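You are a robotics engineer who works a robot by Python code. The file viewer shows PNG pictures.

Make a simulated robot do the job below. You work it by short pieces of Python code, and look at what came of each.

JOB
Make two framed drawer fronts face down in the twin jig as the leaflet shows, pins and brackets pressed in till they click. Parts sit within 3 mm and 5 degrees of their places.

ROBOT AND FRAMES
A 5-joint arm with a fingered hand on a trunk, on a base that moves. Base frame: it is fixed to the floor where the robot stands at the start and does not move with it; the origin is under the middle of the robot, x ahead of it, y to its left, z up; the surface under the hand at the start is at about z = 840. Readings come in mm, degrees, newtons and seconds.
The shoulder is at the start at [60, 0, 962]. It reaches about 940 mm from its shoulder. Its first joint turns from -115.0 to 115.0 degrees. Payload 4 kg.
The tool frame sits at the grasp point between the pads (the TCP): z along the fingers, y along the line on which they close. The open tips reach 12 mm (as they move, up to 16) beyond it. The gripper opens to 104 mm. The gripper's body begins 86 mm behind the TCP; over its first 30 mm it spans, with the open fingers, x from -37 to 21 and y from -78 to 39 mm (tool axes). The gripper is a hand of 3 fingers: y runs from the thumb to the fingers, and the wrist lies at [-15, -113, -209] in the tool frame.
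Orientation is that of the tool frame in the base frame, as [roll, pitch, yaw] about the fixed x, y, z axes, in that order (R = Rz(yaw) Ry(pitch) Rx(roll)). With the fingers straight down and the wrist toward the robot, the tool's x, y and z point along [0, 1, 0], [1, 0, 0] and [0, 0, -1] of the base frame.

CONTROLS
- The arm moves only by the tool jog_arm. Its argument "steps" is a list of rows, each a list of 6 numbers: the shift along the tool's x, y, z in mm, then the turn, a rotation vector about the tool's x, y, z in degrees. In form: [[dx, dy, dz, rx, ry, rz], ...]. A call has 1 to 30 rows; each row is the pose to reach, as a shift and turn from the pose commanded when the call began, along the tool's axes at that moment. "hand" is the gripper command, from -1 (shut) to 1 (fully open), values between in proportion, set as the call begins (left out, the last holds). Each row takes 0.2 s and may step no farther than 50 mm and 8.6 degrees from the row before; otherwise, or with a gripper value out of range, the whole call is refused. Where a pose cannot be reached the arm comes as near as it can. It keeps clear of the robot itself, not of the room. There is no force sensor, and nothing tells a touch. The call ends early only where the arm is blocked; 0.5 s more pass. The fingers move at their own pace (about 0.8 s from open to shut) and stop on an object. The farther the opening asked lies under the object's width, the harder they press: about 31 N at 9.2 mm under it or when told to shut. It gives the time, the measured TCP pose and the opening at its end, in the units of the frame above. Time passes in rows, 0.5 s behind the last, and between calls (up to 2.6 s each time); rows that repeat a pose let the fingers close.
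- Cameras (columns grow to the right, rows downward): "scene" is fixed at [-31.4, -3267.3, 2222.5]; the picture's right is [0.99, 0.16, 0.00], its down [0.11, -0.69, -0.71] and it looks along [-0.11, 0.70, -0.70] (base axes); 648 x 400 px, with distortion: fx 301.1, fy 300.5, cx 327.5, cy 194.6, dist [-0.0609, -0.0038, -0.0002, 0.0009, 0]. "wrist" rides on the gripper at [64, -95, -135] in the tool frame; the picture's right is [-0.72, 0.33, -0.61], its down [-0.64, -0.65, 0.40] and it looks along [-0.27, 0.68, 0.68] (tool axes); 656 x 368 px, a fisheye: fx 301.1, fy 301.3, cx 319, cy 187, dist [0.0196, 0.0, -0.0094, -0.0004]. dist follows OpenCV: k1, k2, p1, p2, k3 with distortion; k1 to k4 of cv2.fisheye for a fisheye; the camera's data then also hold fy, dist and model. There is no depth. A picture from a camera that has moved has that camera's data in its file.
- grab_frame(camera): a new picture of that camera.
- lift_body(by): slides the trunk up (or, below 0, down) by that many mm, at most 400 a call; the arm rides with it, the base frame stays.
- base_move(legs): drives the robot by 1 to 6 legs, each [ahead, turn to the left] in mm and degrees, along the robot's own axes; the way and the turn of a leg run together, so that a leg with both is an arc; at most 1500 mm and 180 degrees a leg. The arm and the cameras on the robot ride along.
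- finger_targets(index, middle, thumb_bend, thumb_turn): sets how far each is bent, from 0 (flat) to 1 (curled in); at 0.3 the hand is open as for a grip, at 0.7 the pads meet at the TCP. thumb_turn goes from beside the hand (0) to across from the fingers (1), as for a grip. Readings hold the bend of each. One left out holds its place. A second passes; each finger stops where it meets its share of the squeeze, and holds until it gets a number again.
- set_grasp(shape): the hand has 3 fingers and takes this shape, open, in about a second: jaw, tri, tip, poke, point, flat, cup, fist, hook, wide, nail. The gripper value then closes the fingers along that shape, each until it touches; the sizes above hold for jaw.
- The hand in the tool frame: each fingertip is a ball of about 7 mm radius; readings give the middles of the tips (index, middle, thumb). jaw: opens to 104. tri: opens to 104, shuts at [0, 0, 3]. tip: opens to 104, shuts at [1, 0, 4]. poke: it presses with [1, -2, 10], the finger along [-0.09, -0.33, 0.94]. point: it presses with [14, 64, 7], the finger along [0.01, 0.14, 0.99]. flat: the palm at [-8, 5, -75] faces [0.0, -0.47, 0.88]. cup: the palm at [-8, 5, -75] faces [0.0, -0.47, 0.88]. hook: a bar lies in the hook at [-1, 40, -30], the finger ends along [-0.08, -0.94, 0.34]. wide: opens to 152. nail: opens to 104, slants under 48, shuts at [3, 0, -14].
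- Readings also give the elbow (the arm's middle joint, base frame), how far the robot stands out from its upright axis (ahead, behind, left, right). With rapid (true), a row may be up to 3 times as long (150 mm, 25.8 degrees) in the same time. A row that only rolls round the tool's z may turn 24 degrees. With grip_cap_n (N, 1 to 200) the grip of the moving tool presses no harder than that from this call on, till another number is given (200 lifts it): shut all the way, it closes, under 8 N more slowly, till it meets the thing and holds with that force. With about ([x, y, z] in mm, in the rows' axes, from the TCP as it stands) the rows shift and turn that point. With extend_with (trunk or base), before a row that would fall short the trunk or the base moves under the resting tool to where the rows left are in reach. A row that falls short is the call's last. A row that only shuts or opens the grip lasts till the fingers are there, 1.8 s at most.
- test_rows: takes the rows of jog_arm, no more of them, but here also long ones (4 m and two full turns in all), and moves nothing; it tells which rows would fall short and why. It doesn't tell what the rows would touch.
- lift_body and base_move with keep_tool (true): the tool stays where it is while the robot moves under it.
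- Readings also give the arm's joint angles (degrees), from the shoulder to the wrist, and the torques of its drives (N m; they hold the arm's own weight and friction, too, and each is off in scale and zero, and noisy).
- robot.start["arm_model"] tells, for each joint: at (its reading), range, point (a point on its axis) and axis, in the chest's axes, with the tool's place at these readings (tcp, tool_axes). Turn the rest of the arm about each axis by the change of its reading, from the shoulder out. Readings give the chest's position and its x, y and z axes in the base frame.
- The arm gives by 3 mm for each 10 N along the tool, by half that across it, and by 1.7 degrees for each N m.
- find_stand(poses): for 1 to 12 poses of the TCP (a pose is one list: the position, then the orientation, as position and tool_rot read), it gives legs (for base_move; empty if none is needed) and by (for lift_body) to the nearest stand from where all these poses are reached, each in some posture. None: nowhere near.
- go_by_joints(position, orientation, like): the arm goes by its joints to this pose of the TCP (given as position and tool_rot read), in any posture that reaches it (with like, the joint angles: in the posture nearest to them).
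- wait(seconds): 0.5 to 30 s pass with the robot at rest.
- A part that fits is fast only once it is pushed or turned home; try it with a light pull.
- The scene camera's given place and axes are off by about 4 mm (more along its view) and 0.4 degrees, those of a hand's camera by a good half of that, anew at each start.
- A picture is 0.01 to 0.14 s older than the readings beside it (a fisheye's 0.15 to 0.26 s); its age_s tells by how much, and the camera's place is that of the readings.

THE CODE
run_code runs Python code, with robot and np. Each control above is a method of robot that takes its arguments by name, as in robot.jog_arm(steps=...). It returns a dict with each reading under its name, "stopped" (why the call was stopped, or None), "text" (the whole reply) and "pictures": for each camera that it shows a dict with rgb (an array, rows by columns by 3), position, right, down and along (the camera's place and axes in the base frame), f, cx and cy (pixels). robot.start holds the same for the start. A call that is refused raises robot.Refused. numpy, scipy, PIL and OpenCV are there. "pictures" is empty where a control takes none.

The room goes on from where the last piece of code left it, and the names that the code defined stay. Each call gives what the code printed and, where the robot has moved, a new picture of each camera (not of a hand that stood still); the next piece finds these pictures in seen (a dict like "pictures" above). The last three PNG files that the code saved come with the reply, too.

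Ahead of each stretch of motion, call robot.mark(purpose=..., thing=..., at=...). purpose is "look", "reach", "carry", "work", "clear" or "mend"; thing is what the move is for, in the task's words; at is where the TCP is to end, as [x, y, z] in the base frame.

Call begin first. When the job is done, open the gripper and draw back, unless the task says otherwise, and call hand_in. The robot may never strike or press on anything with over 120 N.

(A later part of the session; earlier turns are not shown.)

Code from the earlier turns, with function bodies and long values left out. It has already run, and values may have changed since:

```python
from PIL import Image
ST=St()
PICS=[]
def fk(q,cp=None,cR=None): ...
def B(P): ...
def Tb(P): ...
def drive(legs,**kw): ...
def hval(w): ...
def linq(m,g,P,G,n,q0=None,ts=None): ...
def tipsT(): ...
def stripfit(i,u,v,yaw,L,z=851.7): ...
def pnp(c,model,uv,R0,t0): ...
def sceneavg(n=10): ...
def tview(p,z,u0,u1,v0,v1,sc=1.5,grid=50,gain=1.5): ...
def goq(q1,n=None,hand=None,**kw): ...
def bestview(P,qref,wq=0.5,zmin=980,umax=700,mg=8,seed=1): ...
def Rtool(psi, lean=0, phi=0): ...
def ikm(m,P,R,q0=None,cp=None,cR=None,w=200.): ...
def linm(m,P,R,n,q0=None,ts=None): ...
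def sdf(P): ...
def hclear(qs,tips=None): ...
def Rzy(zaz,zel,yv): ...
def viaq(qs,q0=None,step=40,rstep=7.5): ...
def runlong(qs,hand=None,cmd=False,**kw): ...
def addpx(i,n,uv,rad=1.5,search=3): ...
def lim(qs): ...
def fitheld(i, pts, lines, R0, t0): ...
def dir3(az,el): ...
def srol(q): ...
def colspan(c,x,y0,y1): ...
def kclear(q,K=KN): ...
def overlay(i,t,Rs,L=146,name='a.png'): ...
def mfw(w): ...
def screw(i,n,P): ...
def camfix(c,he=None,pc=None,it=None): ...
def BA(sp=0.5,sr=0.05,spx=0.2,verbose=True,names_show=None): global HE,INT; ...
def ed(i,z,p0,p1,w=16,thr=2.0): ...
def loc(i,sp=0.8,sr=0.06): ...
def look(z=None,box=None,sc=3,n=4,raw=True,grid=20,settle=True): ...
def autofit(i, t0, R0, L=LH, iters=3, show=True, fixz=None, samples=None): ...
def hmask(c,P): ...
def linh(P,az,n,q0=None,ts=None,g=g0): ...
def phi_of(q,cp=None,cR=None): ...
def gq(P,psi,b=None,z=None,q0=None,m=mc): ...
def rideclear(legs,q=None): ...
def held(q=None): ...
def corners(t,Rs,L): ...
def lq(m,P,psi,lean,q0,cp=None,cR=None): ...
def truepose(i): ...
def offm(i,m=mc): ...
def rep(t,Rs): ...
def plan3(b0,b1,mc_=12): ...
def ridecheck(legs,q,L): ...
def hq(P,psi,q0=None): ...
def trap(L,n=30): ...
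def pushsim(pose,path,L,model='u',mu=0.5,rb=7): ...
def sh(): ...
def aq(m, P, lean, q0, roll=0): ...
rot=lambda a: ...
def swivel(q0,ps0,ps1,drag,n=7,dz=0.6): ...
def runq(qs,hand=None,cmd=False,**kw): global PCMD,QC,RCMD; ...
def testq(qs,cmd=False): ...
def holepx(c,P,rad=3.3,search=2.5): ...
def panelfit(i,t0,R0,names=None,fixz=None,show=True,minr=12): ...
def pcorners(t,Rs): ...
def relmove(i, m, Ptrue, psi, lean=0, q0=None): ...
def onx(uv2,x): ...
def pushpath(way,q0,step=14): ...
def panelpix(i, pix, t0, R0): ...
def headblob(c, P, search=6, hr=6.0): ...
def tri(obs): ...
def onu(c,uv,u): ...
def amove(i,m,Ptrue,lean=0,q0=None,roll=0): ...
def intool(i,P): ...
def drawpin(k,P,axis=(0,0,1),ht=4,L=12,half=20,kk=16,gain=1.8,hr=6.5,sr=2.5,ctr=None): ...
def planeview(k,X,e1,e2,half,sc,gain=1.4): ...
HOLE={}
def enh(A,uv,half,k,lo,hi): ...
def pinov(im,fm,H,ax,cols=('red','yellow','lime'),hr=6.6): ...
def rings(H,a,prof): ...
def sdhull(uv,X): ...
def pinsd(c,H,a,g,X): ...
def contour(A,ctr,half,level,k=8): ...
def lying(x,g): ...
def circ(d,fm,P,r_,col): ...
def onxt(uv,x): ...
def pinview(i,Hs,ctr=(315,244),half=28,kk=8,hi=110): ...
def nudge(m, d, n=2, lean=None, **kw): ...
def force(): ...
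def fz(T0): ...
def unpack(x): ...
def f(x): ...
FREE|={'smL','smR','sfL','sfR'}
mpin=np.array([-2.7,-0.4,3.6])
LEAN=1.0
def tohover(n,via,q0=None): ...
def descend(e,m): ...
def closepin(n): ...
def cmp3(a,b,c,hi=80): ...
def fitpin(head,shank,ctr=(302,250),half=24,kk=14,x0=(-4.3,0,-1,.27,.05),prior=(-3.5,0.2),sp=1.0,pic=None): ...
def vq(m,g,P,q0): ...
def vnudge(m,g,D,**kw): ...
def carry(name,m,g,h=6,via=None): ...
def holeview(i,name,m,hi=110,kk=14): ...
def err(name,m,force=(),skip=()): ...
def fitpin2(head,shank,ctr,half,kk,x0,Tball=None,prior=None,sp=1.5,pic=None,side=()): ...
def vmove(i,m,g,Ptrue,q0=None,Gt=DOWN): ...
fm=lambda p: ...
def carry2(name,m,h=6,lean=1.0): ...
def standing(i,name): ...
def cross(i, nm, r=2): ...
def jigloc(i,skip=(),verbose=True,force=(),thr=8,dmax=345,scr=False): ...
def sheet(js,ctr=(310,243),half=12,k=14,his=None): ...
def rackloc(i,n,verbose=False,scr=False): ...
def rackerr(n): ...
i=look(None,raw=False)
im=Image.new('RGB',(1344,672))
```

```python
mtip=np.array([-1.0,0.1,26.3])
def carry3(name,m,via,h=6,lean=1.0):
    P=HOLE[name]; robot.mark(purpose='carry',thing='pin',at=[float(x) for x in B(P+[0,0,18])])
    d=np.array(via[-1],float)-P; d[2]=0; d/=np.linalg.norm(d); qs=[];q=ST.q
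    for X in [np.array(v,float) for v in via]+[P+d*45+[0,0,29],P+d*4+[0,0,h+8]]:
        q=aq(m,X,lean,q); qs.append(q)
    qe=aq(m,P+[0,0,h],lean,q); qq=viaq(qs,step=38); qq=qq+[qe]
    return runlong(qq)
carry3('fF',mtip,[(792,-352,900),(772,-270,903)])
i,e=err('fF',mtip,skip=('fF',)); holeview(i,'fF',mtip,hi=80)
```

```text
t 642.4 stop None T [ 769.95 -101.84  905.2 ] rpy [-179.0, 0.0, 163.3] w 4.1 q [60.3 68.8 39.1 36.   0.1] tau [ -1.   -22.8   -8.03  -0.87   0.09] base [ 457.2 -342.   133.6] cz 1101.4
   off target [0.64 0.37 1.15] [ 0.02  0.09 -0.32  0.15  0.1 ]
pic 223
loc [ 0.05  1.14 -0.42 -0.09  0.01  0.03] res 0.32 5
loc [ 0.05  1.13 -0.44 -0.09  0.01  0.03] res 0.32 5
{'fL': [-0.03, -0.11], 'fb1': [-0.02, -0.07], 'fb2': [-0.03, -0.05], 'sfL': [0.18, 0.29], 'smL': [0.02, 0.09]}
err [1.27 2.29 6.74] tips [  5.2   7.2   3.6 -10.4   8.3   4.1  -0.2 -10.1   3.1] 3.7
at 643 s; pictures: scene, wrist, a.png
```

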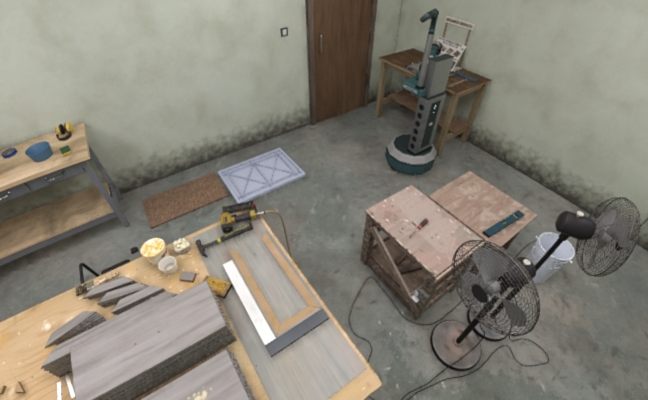

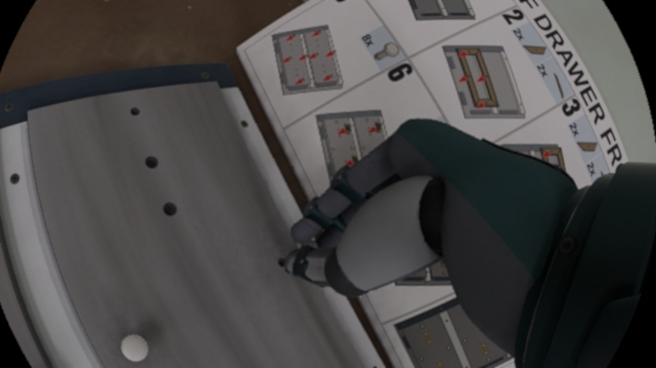

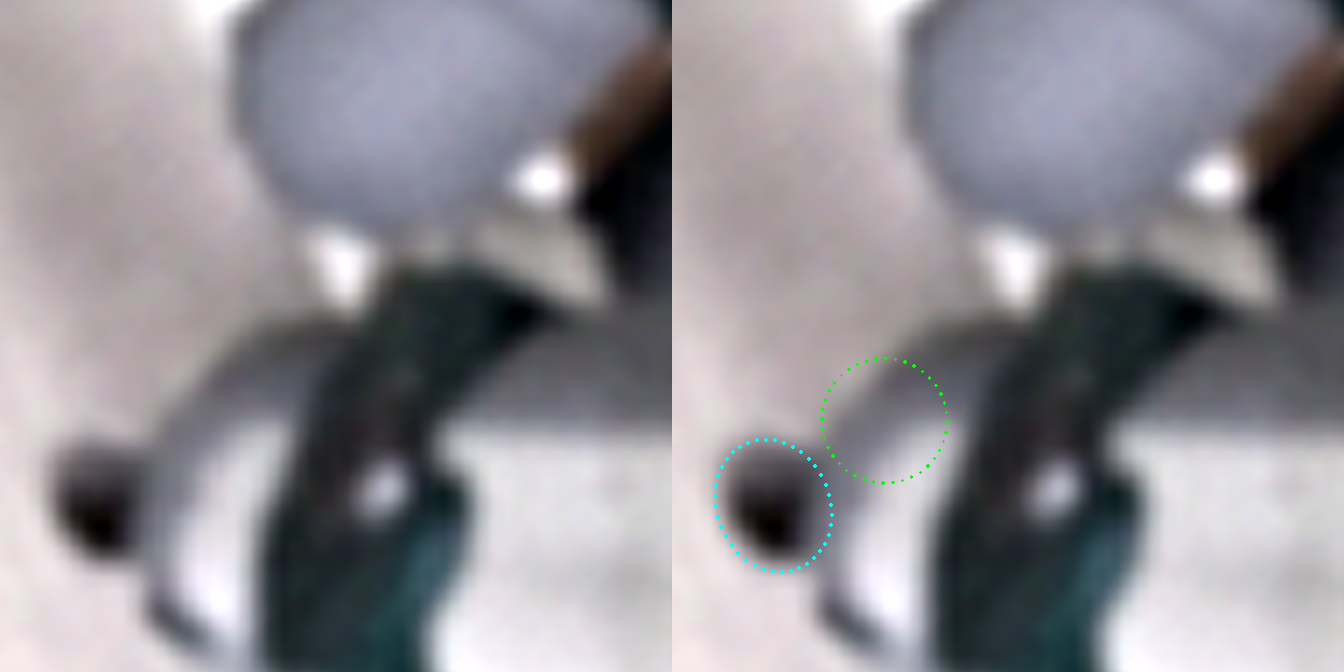

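```python
nudge(mtip,[[-1.3,-2.0,-2.5],[-1.3,-2.0,-5.4]],lean=1.0)
i,e=err('fF',mtip,skip=('fF',)); holeview(i,'fF',mtip,hi=80)
```

```text
t 643.5 stop None T [ 769.51 -104.6   897.7 ] rpy [-179.1, 0.0, 163.2] w 3.7 q [60.4 68.6 40.5 34.8  0.1] tau [ -0.63 -22.45  -8.43  -0.79   0.07] base [ 457.2 -342.   133.6] cz 1101.4
   off target [1.12 0.16 0.22] [ 0.04  0.21 -0.43  0.14  0.1 ]
pic 224
loc [ 0.92  2.08 -0.89 -0.15  0.02 -0.  ] res 0.35 5
loc [ 0.91  2.08 -0.89 -0.15  0.02 -0.  ] res 0.35 5
{'fL': [0.0, -0.1], 'fb1': [-0.01, 0.01], 'fb2': [-0.08, -0.1], 'sfL': [0.2, 0.32], 'smL': [0.04, 0.04]}
err [ 0.62 -0.26  1.47] tips [  5.2   7.2   3.6 -10.4   8.3   4.1  -0.2 -10.1   3.1] 3.7
at 644 s; pictures: scene, wrist, a.png
```

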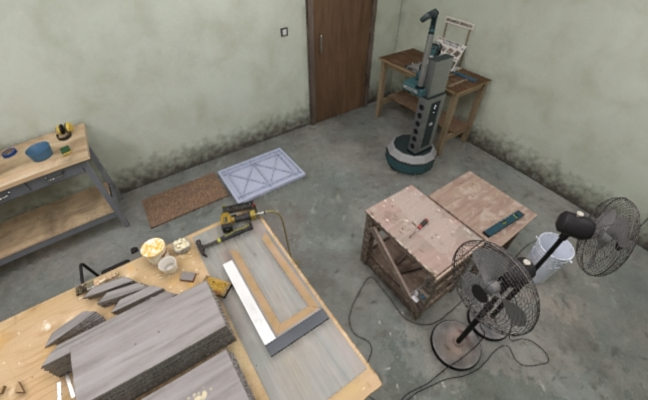

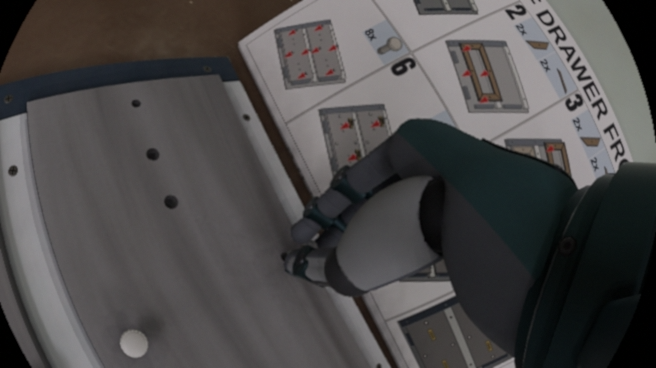

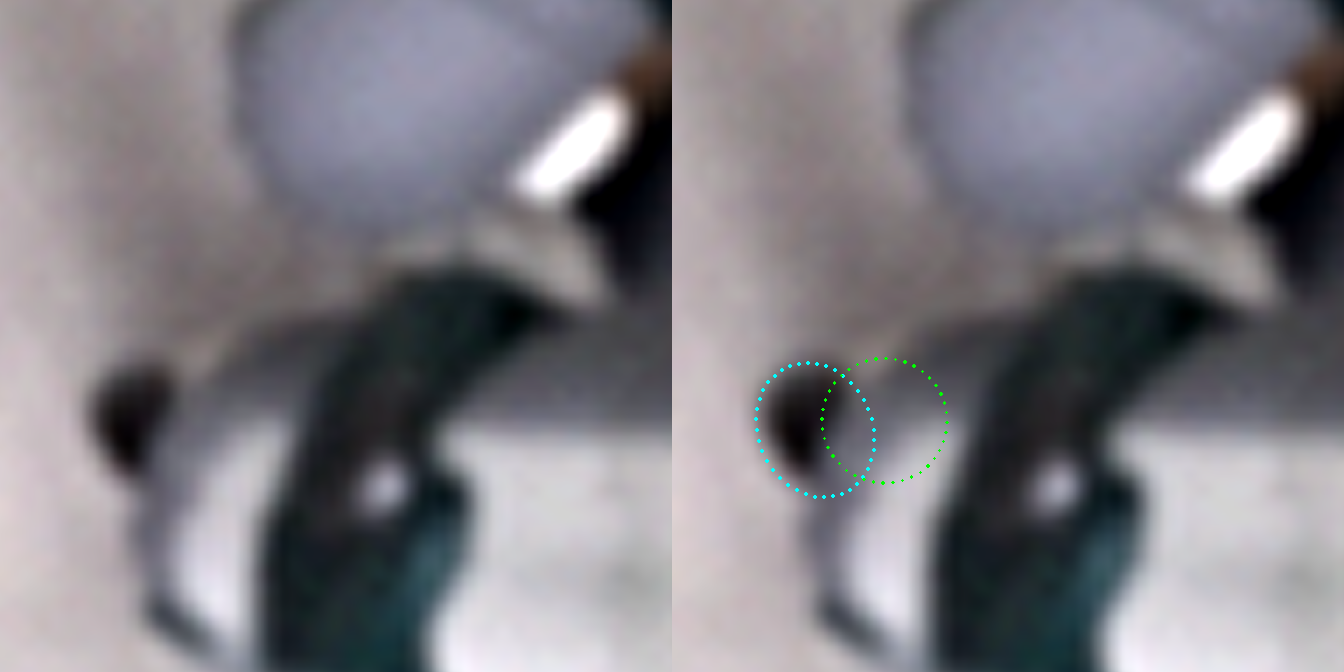

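```python
mtip=np.array([-1.2,0.9,26.3]); FREE.discard('fF'); T0=ST.tau.copy()
nudge(mtip,[[-1.4,0,-.8],[-1.4,0,-2.6],[-1.4,0,-4.8]],lean=1.0)
i,e=err('fF',mtip); holeview(i,'fF',mtip,hi=80); print(fz(T0))
```

```text
t 645.4 stop None T [ 767.4  -105.35  894.2 ] rpy [-179.1, 0.0, 163.2] w 3.7 q [60.4 68.5 41.5 33.9  0.1] tau [ -0.42 -22.84  -7.81  -0.89   0.04] base [ 457.2 -342.   133.6] cz 1101.4
   off target [ 1.26 -0.67  0.28] [ 0.09  0.12 -0.24  0.04  0.1 ]
pic 225
loc [ 0.33  1.01 -0.02 -0.15  0.    0.11] res 0.32 5
loc [ 0.33  1.01 -0.03 -0.15  0.    0.11] res 0.31 5
{'fL': [-0.02, -0.05], 'fb1': [-0.08, -0.12], 'fb2': [-0.04, -0.05], 'sfL': [0.22, 0.28], 'smL': [0.06, 0.1]}
err [ 0.32 -0.55 -3.39] tips [  5.2   7.2   3.6 -10.4   8.3   4.1  -0.2 -10.1   3.1] 3.7
[-0.1  0.5  0.2]
at 646 s; pictures: scene, wrist, a.png
```

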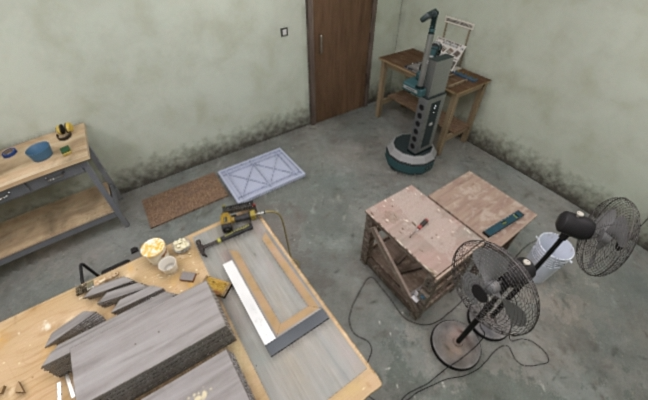

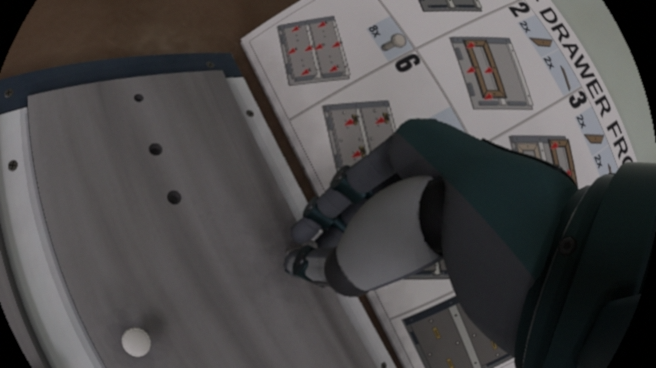

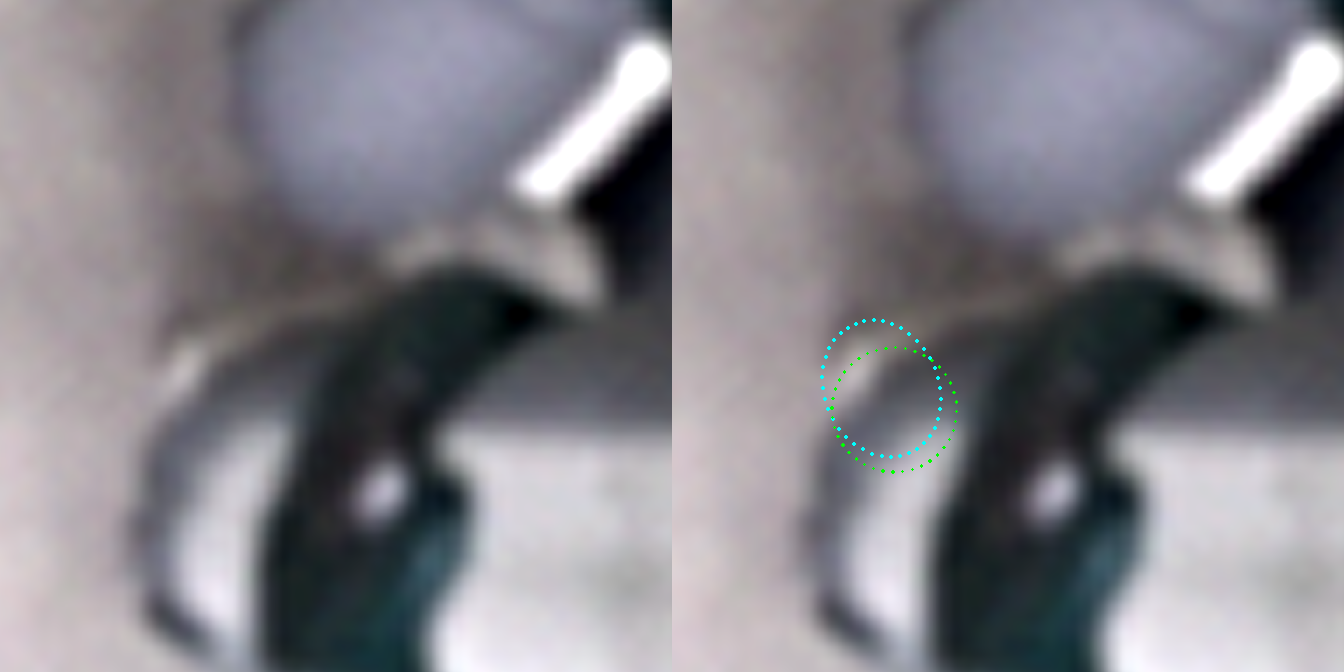

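```python
nudge(mtip,[[0,0.7,-2.2],[0,1.4,-4.4]],lean=1.0)
i,e=err('fF',mtip); holeview(i,'fF',mtip,hi=80); print(fz(T0))
```

```text
t 646.6 stop None T [ 768.21 -103.21  890.8 ] rpy [-179.1, 0.0, 163.2] w 3.7 q [60.3 69.2 40.8 33.9  0.2] tau [ -1.11 -20.71  -7.12  -0.72   0.08] base [ 457.2 -342.   133.6] cz 1101.4
   off target [ 1.4  -0.33  0.77] [ 0.07  0.21 -0.49  0.19  0.2 ]
pic 226
loc [ 0.57  0.77 -0.76 -0.18  0.05  0.05] res 0.3 5
loc [ 0.57  0.76 -0.76 -0.18  0.05  0.05] res 0.3 5
{'fL': [-0.06, -0.09], 'fb1': [-0.09, -0.02], 'fb2': [-0.01, -0.08], 'sfL': [0.25, 0.26], 'smL': [0.07, 0.08]}
err [-0.22  1.18 -7.34] tips [  5.2   7.2   3.6 -10.4   8.3   4.1  -0.2 -10.1   3.1] 3.7
[0.4 0.2 1.6]
at 647 s; pictures: scene, wrist, a.png
```

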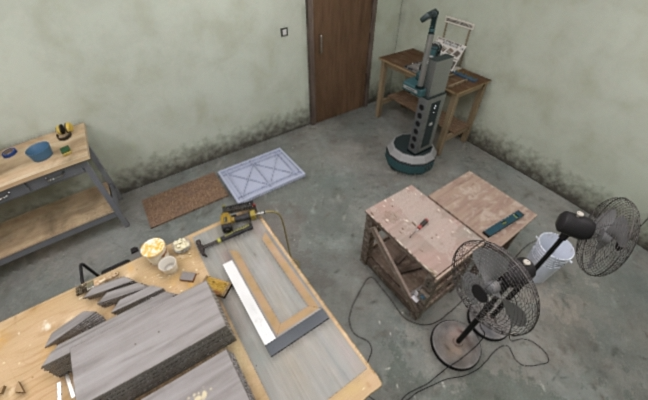

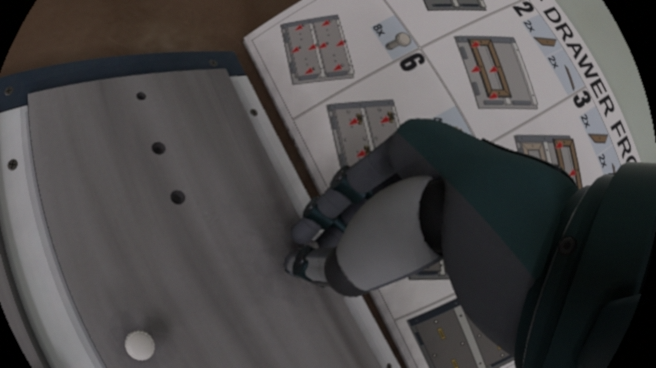

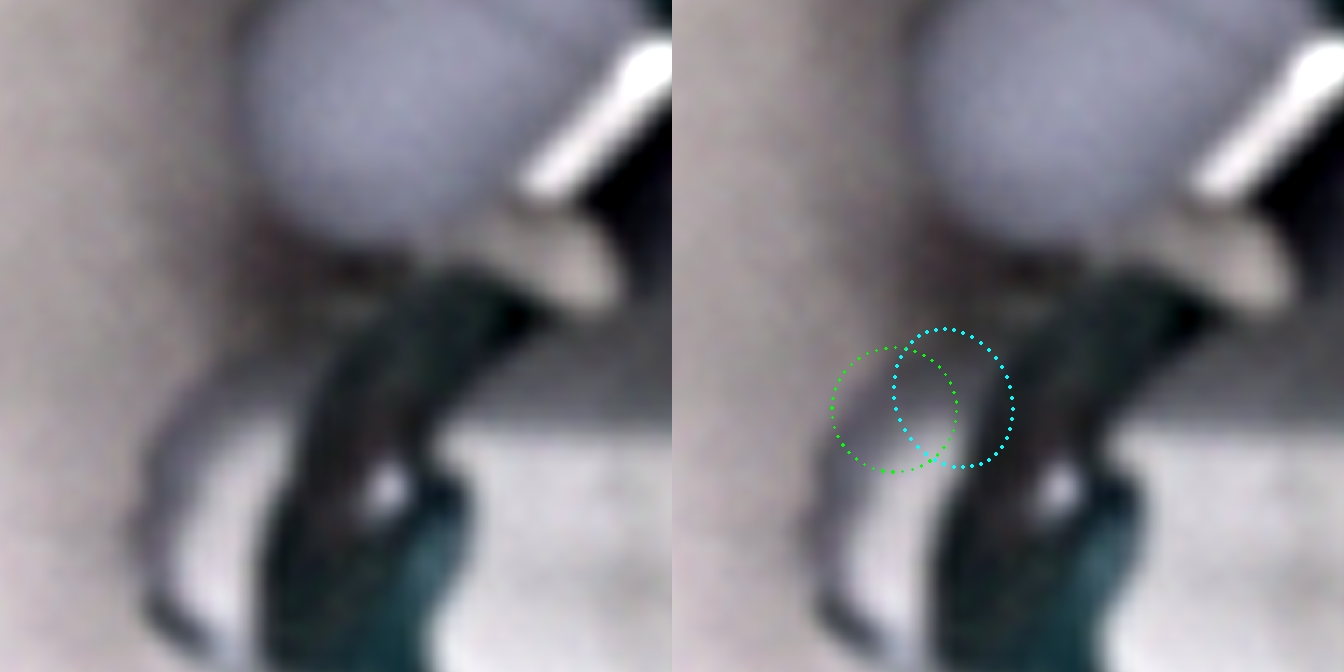

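```python
robot.mark(purpose='clear',thing='pin',at=[float(x) for x in B(HOLE['fF']+[0,0,55])])
nudge(mtip,[[0,0,0],[0,0,0],[0,0,4],[0,0,16],[0,0,36]],lean=1.0,hand=hval(22))
i=look(None,raw=False); jigloc(i)
standing(i,'fF').save('a.png')
```

```text
t 649.4 stop None T [ 768.64 -103.63  926.9 ] rpy [-179.1, 0.0, 163.3] w 22.0 q [60.3 66.4 40.4 37.1  0.2] tau [ -0.79 -21.63  -8.3   -0.74   0.08] base [ 457.2 -342.   133.6] cz 1101.4
   off target [ 1.18 -0.3   0.01] [ 0.07  0.14 -0.27  0.03  0.2 ]
pic 227
loc [ 0.78  1.32 -0.12 -0.13  0.01  0.01] res 0.28 5
loc [ 0.78  1.32 -0.13 -0.14  0.01  0.01] res 0.28 5
{'fL': [-0.01, -0.01], 'fb1': [-0.05, -0.01], 'fb2': [-0.09, -0.17], 'sfL': [0.15, 0.24], 'smL': [0.1, 0.04]}
at 650 s; pictures: scene, wrist, a.png
```

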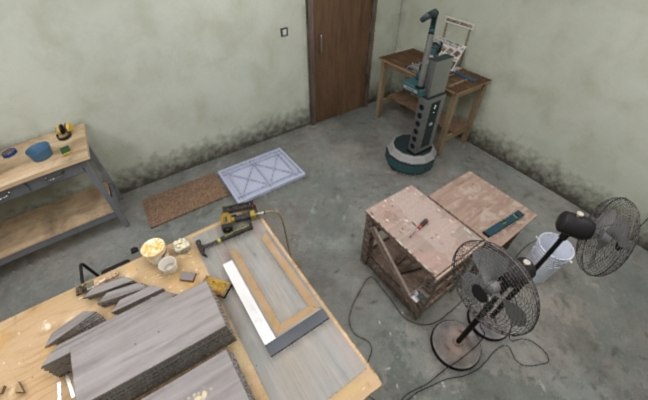

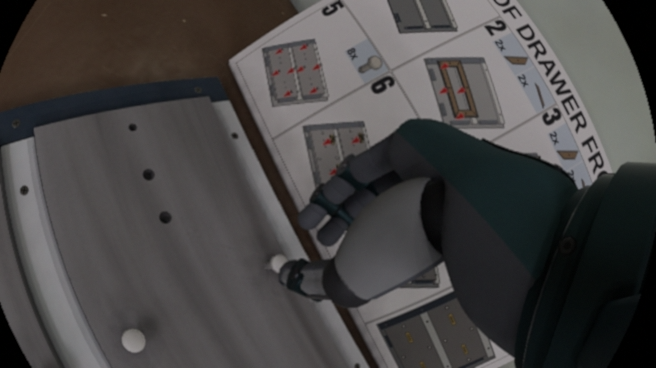

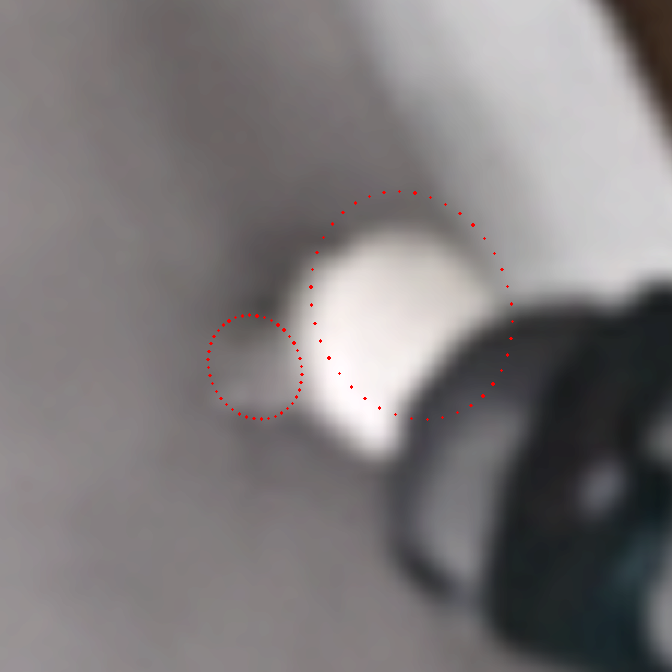

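```python
tohover(0,[np.array([775,-280,916.]),np.array([800,-342,908.])])
i,e=rackerr(0)
```

```text
t 652.8 stop None T [ 824.76 -356.89  882.9 ] rpy [-178.8, 0.3, 144.4] w 20.3 q [79.5 60.2 59.4 24.5 -0.3] tau [ -0.82 -21.74  -7.59  -0.91   0.07] base [ 457.2 -342.   133.6] cz 1101.4
   off target [0.31 0.27 0.88] [-0.04  0.06 -0.32  0.38 -0.3 ]
pic 228
loc [ 0.25  0.73  1.04  0.06  0.04 -0.11] res 0.06 3
loc [ 0.25  0.73  1.03  0.06  0.04 -0.11] res 0.06 3
err [ 0.    0.94 11.4 ] lean 1.0 tips [  6.9  17.    4.  -10.9  16.3   4.3   0.6 -18.2   2.8] 20.3
at 653 s; pictures: scene, wrist
```

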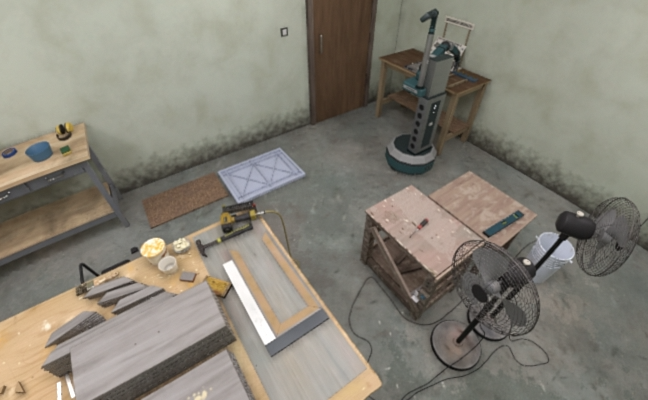

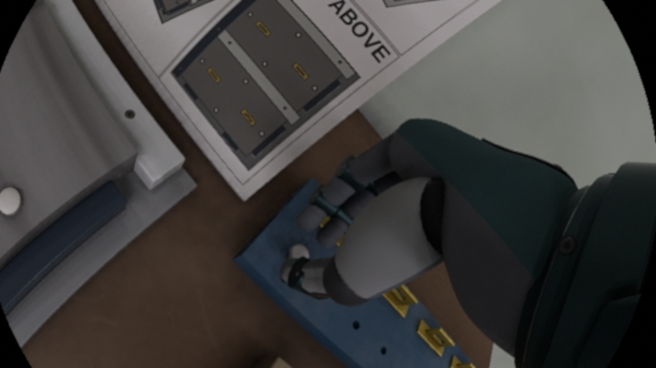

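```python
descend(e-np.array([-.2,-.1,0.5]),mpin)
i,e=rackerr(0)
```

```text
t 654.7 stop None T [ 824.92 -357.88  871.7 ] rpy [-179.0, 0.1, 144.3] w 20.3 q [79.6 61.2 59.5 23.4 -0.3] tau [ -0.5  -21.63  -7.8   -0.82   0.06] base [ 457.2 -342.   133.6] cz 1101.4
   off target [0.24 0.   0.1 ] [-0.01  0.12 -0.29  0.29 -0.3 ]
pic 229
loc [ 1.08 -0.64  0.73  0.03  0.02 -0.12] res 0.04 3
loc [ 1.08 -0.64  0.73  0.02  0.02 -0.11] res 0.04 3
err [-0.3  -0.47 -0.08] lean 1.1 tips [  6.9  17.    4.  -10.9  16.3   4.3   0.6 -18.2   2.8] 20.3
at 655 s; pictures: scene, wrist
```

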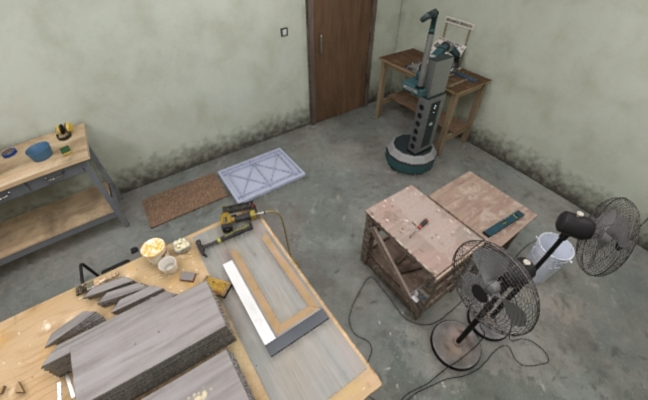

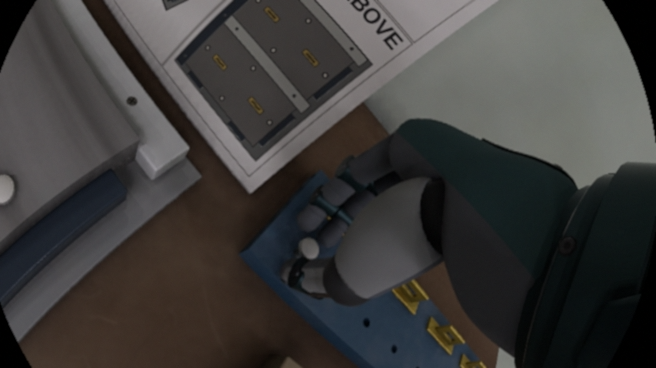

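```python
nudge(mpin,[[0.2,0,0.6]]*3,hand=-1,grip_cap_n=4,lean=LEAN)
i,e=rackerr(0); cmp3(182,220,i)
```

```text
t 656.7 stop None T [ 825.62 -357.72  873.  ] rpy [-178.9, 0.3, 144.5] w 4.5 q [79.6 61.1 59.6 23.4 -0.3] tau [ -0.44 -21.52  -7.5   -0.84   0.04] base [ 457.2 -342.   133.6] cz 1101.4
   off target [-0.24 -0.09  0.1 ] [-0.01  0.03 -0.12  0.2  -0.3 ]
pic 230
loc [-0.16 -0.05  0.6   0.01  0.01 -0.01] res 0.04 3
loc [-0.17 -0.05  0.6   0.01  0.01 -0.01] res 0.04 3
err [-0.53  0.1   0.64] lean 1.1 tips [  6.4   9.1   4.  -11.2  11.1   3.3  -0.4 -10.3   2.9] 3.8
at 657 s; pictures: scene, wrist, a.png
```

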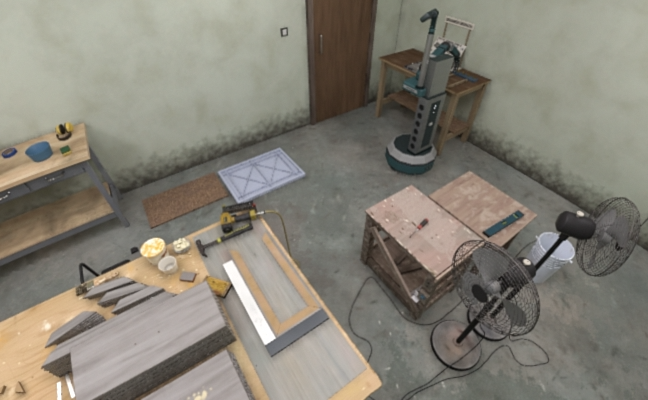

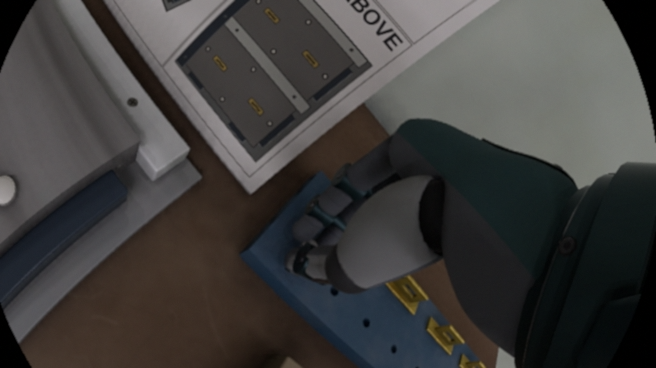

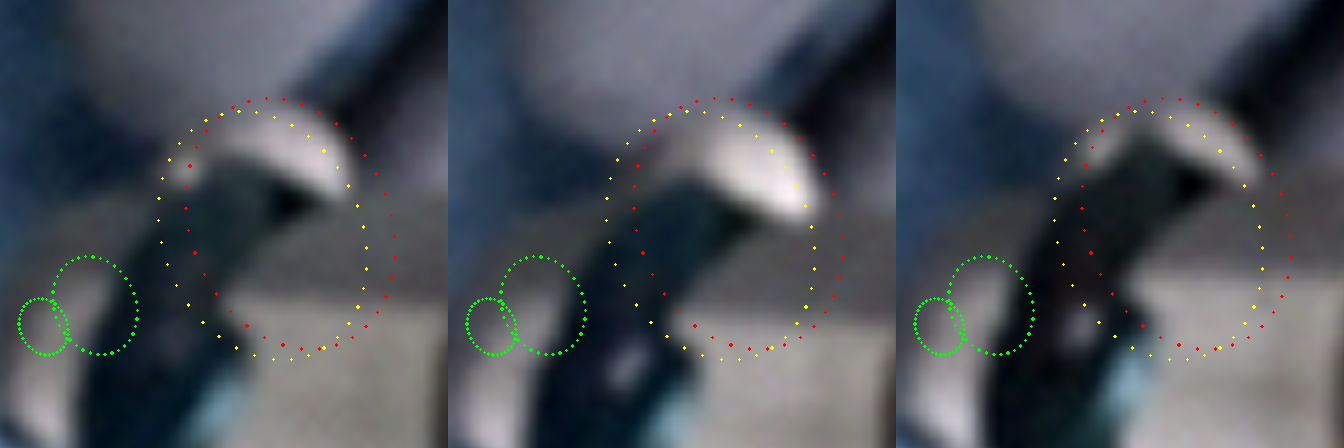

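```python
nudge(mpin,[[0.3,-.3,-1.8],[0.5,-.4,-3.7]],grip_cap_n=2.5,lean=LEAN)
i,e=rackerr(0); cmp3(183,221,i)
```

```text
t 658.1 stop None T [ 825.7  -358.22  870.8 ] rpy [-179.0, 0.2, 144.4] w 4.2 q [79.6 61.5 59.1 23.5 -0.4] tau [ -0.38 -18.47  -6.43  -0.47  -0.01] base [ 457.2 -342.   133.6] cz 1101.4
   off target [0.13 0.5  2.41] [-0.05 -0.01 -0.4   0.52 -0.4 ]
pic 231
loc [-0.24  0.14 -0.21  0.04  0.05 -0.11] res 0.04 3
loc [-0.25  0.13 -0.21  0.04  0.05 -0.11] res 0.04 3
err [ 0.81 -0.32 -0.44] lean 1.0 tips [  5.7   9.3   4.  -11.2  10.    3.3  -0.4 -10.3   2.9] 3.9
at 659 s; pictures: scene, wrist, a.png
```

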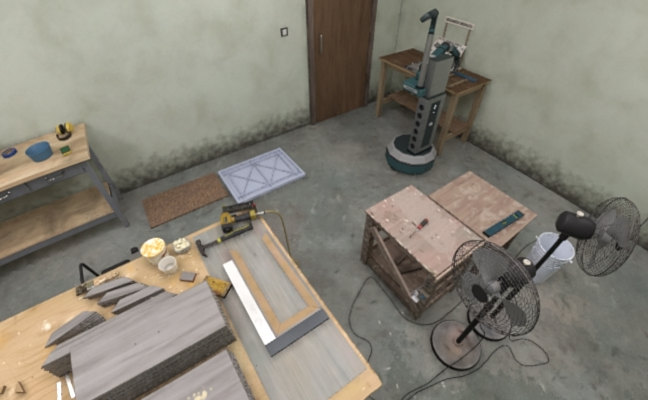

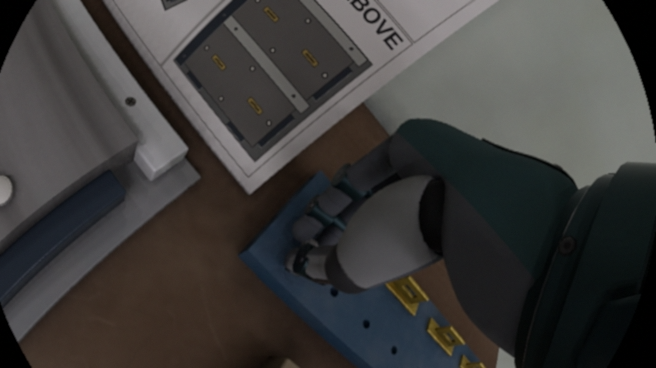

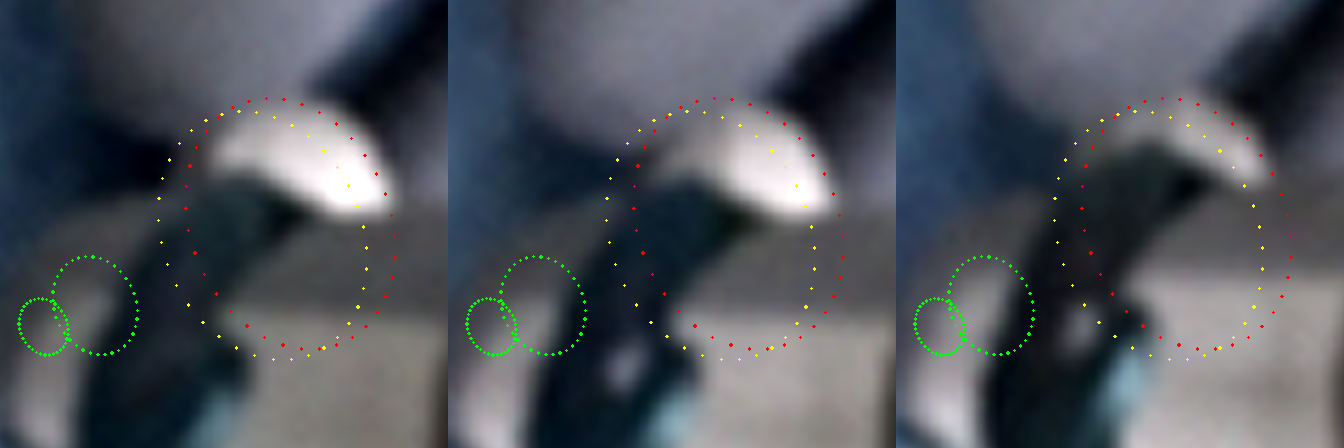

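```python
nudge(mpin,[[-.4,0,-.8],[-.6,0,-1.6]],grip_cap_n=1.5,lean=LEAN)
i,e=rackerr(0); cmp3(183,221,i)
```

```text
t 659.4 stop None T [ 825.7  -358.08  870.  ] rpy [-178.9, 0.2, 144.4] w 3.9 q [79.6 61.4 59.4 23.1 -0.4] tau [ -0.86 -18.5   -5.41  -0.42   0.05] base [ 457.2 -342.   133.6] cz 1101.4
   off target [1.06 0.45 3.51] [-0.04 -0.16 -0.28  0.33 -0.4 ]
pic 232
loc [-1.05  0.55  1.55  0.04  0.04 -0.09] res 0.04 3
loc [-1.05  0.55  1.54  0.04  0.04 -0.09] res 0.04 3
err [-0.31 -0.17 -1.74] lean 0.9 tips [  5.7   9.3   4.  -11.2  10.    3.3   0.2 -10.7   3. ] 3.8
at 660 s; pictures: scene, wrist, a.png
```

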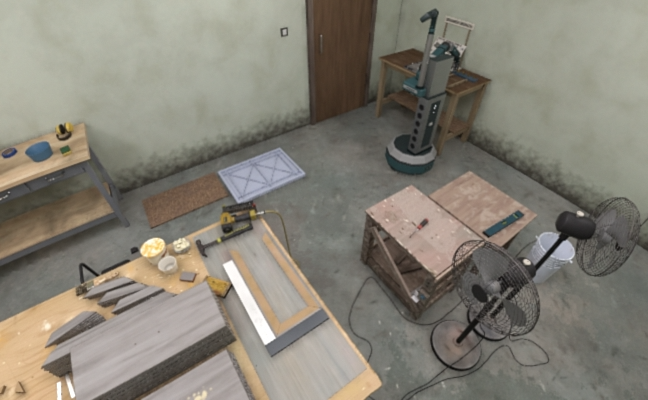

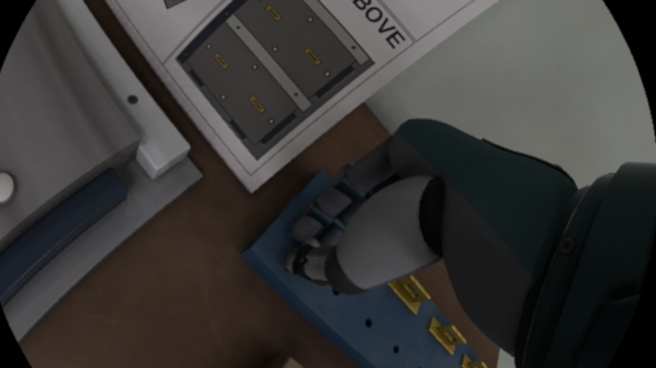

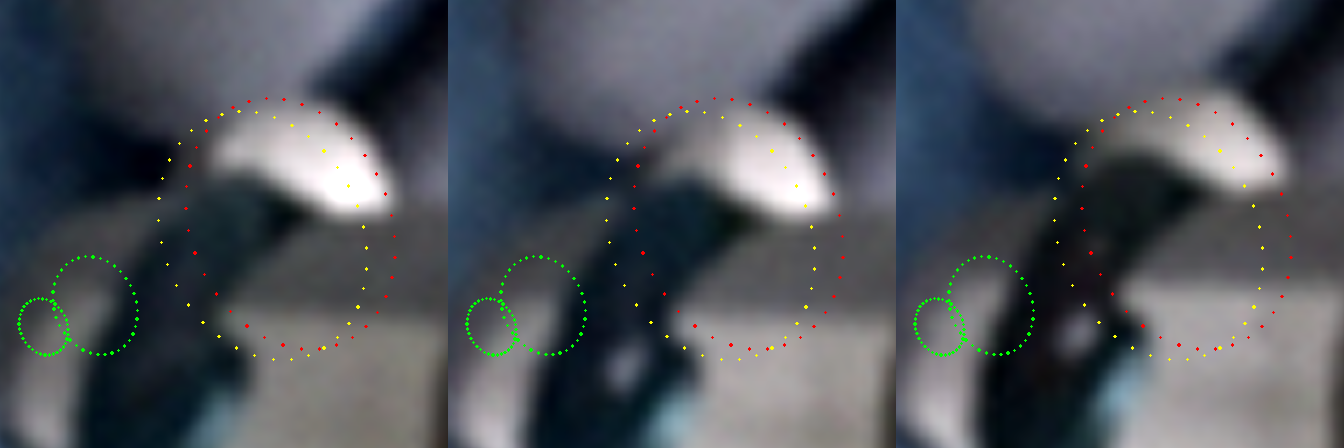

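```python
robot.mark(purpose='carry',thing='pin',at=[float(x) for x in B(HOLE['fL']+[0,0,18])])
nudge(mpin,[[0,0,3],[0,0,6.5],[0,0,10.5]],grip_cap_n=4,lean=LEAN)
i,e=rackerr(0); cmp3(147,184,i)
```

```text
t 661.0 stop None T [ 824.14 -357.82  877.7 ] rpy [-178.8, 0.2, 144.4] w 3.8 q [79.6 60.5 59.8 23.8 -0.3] tau [ -0.59 -20.83  -7.81  -0.79   0.07] base [ 457.2 -342.   133.6] cz 1101.4
   off target [-0.16  0.36  0.15] [-0.04 -0.05 -0.01  0.16 -0.3 ]
pic 233
loc [-0.1   0.36 -0.3   0.04  0.04 -0.08] res 0.03 3
loc [-0.1   0.36 -0.3   0.04  0.04 -0.08] res 0.03 3
err [-0.84  0.04  6.  ] lean 1.0 tips [  6.1   8.6   3.6 -11.2  10.    3.3   0.5  -9.8   3.4] 3.8
at 662 s; pictures: scene, wrist, a.png
```

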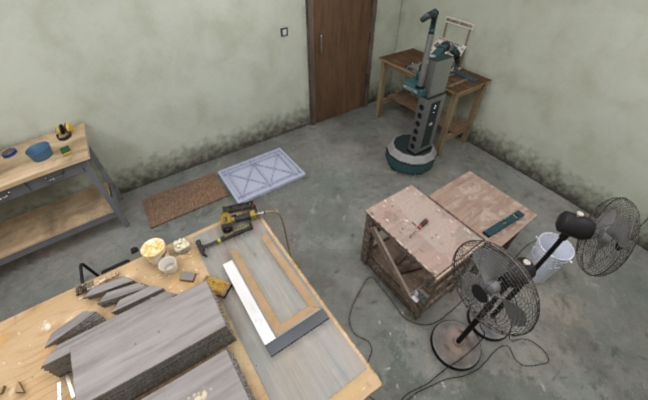

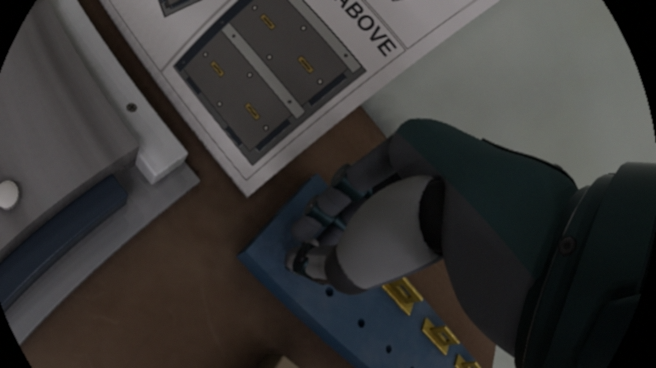

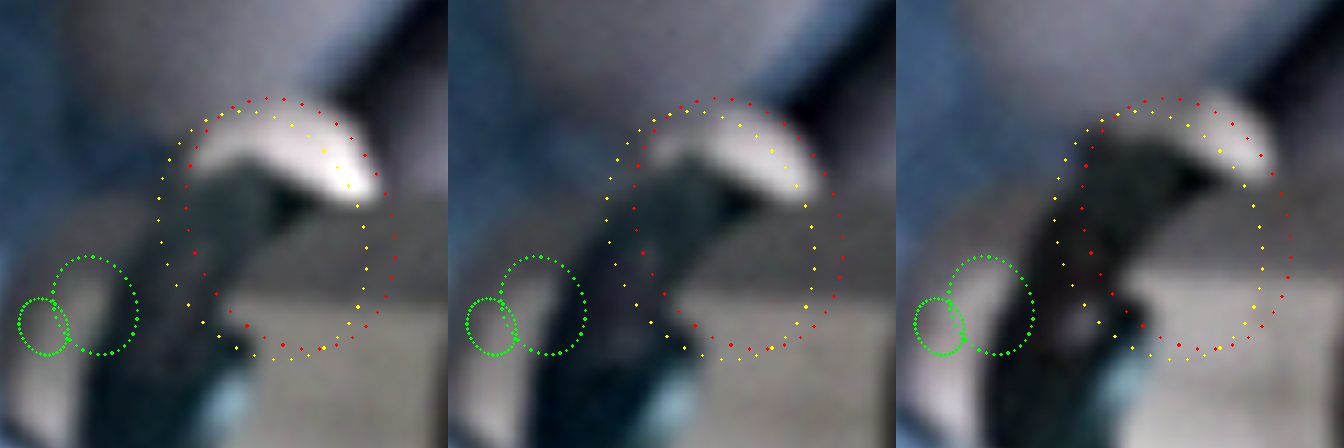

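```python
nudge(mpin,[[0,0,7],[0,0,15],[0,0,25]],lean=LEAN)
i=look(None,raw=False); print(i,ST.w,ST.tips)
im=Image.new('RGB',(1344,672)); im.paste(enh(PICS[185]['rgb'],(298,250),24,14,5,80),(0,0)); im.paste(enh(PICS[i]['rgb'],(298,250),24,14,5,80),(672,0)); im.save('a.png')
```

```text
t 662.6 stop None T [ 824.58 -358.52  902.4 ] rpy [-178.9, 0.2, 144.2] w 2.5 q [79.6 58.2 59.8 26.  -0.3] tau [ -1.17 -20.65  -7.83  -0.75   0.12] base [ 457.2 -342.   133.6] cz 1101.4
   off target [-0.09  0.36  1.25] [-0.04 -0.09 -0.05  0.16 -0.3 ]
pic 234
234 2.5 [[  6.1   8.6   3.6]
 [-11.2  10.    3.3]
 [ -0.6 -11.    4.2]]
at 663 s; pictures: scene, wrist, a.png
```

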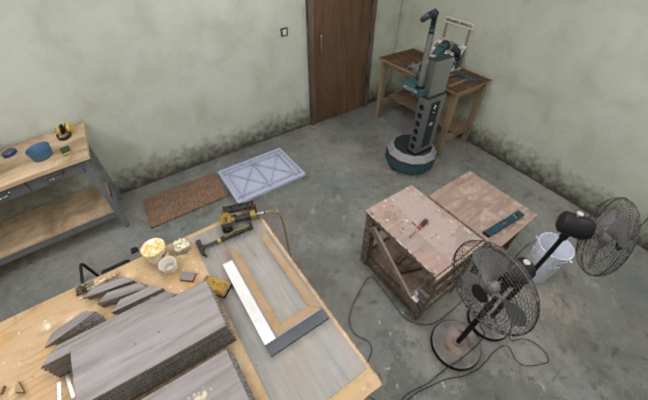

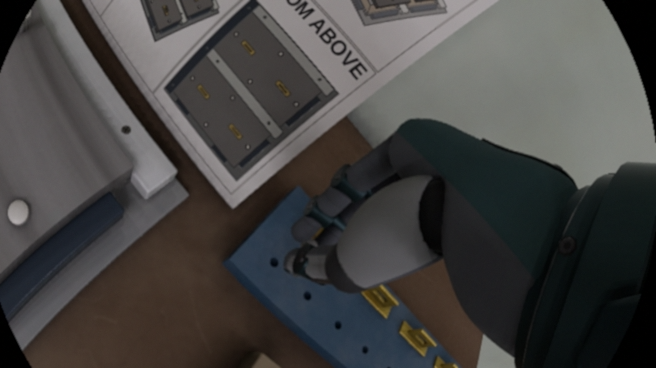

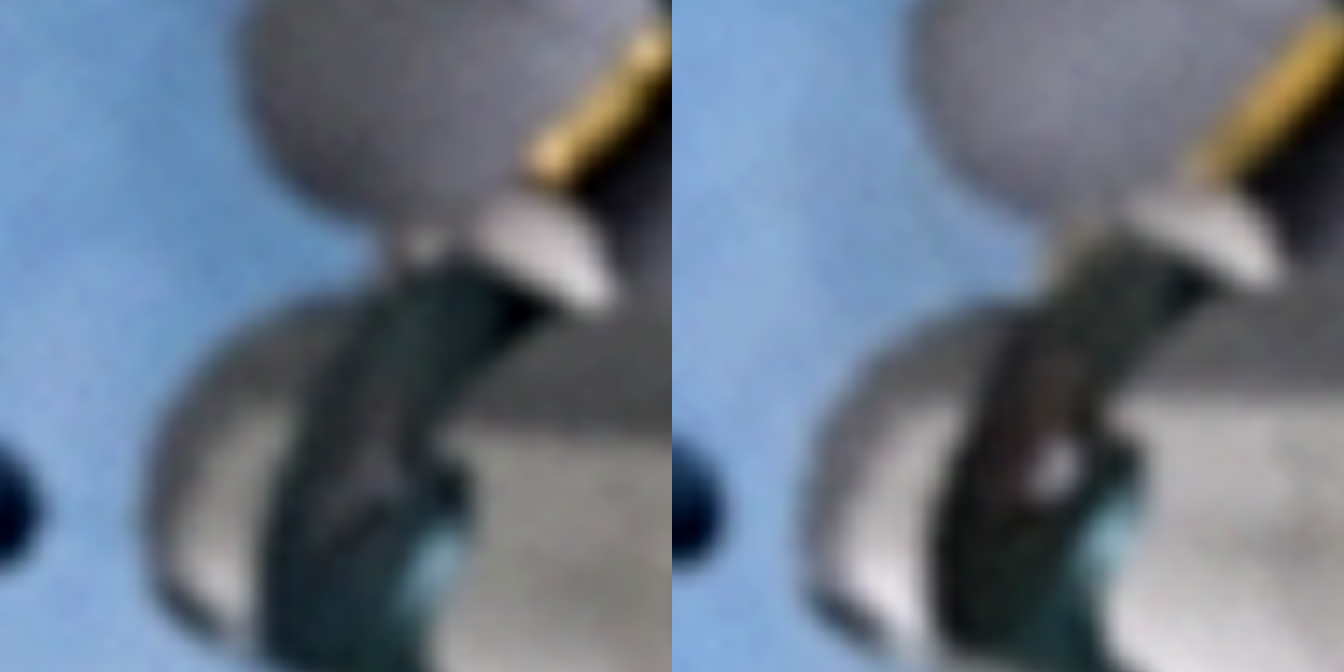

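```python
mtip=np.array([-2.5,0.6,26.5])
qs=[];q=ST.q
for X in [(792,-322,902),(750,-230,906),(713.5,-104,906)]:
    q=aq(mtip,np.array(X,float),1.0,q); qs.append(q)
runlong(viaq(qs,step=38))
drive([[125,0]])
print(ST.q,ST.w,ST.tips)
p,R=fk(ST.q); print(Tb(p+R@mtip))
q1=aq(mtip,HOLE['fL']+[0,-1,16],1.0,ST.q); q2=aq(mtip,HOLE['fL']+[0,0,7],1.0,q1)
runq([(ST.q+q1)/2,q1,q2])
i=look(None,raw=False); im=Image.new('RGB',(1344,672)); im.paste(enh(PICS[234]['rgb'],(298,250),24,14,5,80),(0,0)); im.paste(enh(PICS[i]['rgb'],(298,250),24,14,5,80),(672,0)); im.save('a.png')
```

```text
t 665.4 stop None T [ 711.8  -100.59  932.4 ] rpy [-179.0, -0.1, 165.5] w 2.4 q [58.  54.3 62.4 27.3  0.2] tau [ -0.94 -21.1   -7.67  -0.91   0.1 ] base [ 457.2 -342.   133.6] cz 1101.4
   off target [ 0.35 -0.13 -0.68] [ 0.03  0.1  -0.07 -0.01  0.2 ]
t 667.0 stop None T [713.9   26.25 931.9 ] rpy [-179.1, -0.1, 165.5] w 4.1 q [57.9 54.4 62.2 27.2  0.3] tau [ -0.19 -20.59  -7.92  -0.8    0.06] base [ 367.2 -251.8  133.7] cz 1102.3
planned [  90.32 -439.07   89.68] got [  90.8  -437.03   89.68] clear 60.05253815656238
[57.9 54.4 62.2 27.2  0.3] 4.1 [[  6.3   7.6   3.1]
 [-11.2  10.    3.3]
 [ -0.2 -10.4   2.8]]
[715.42  24.72 906.5 ]
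t 668.0 stop None T [711.9   27.21 904.3 ] rpy [-179.1, -0.2, 165.6] w 4.1 q [57.8 56.5 63.1 24.3  0.4] tau [ -0.59 -21.22  -7.95  -0.74   0.05] base [ 367.3 -251.9  133.7] cz 1102.3
   off target [-0.73 -0.26 -0.1 ] [-0.03 -0.11  0.3  -0.27  0.4 ]
pic 235
at 668 s; pictures: scene, wrist, a.png
```

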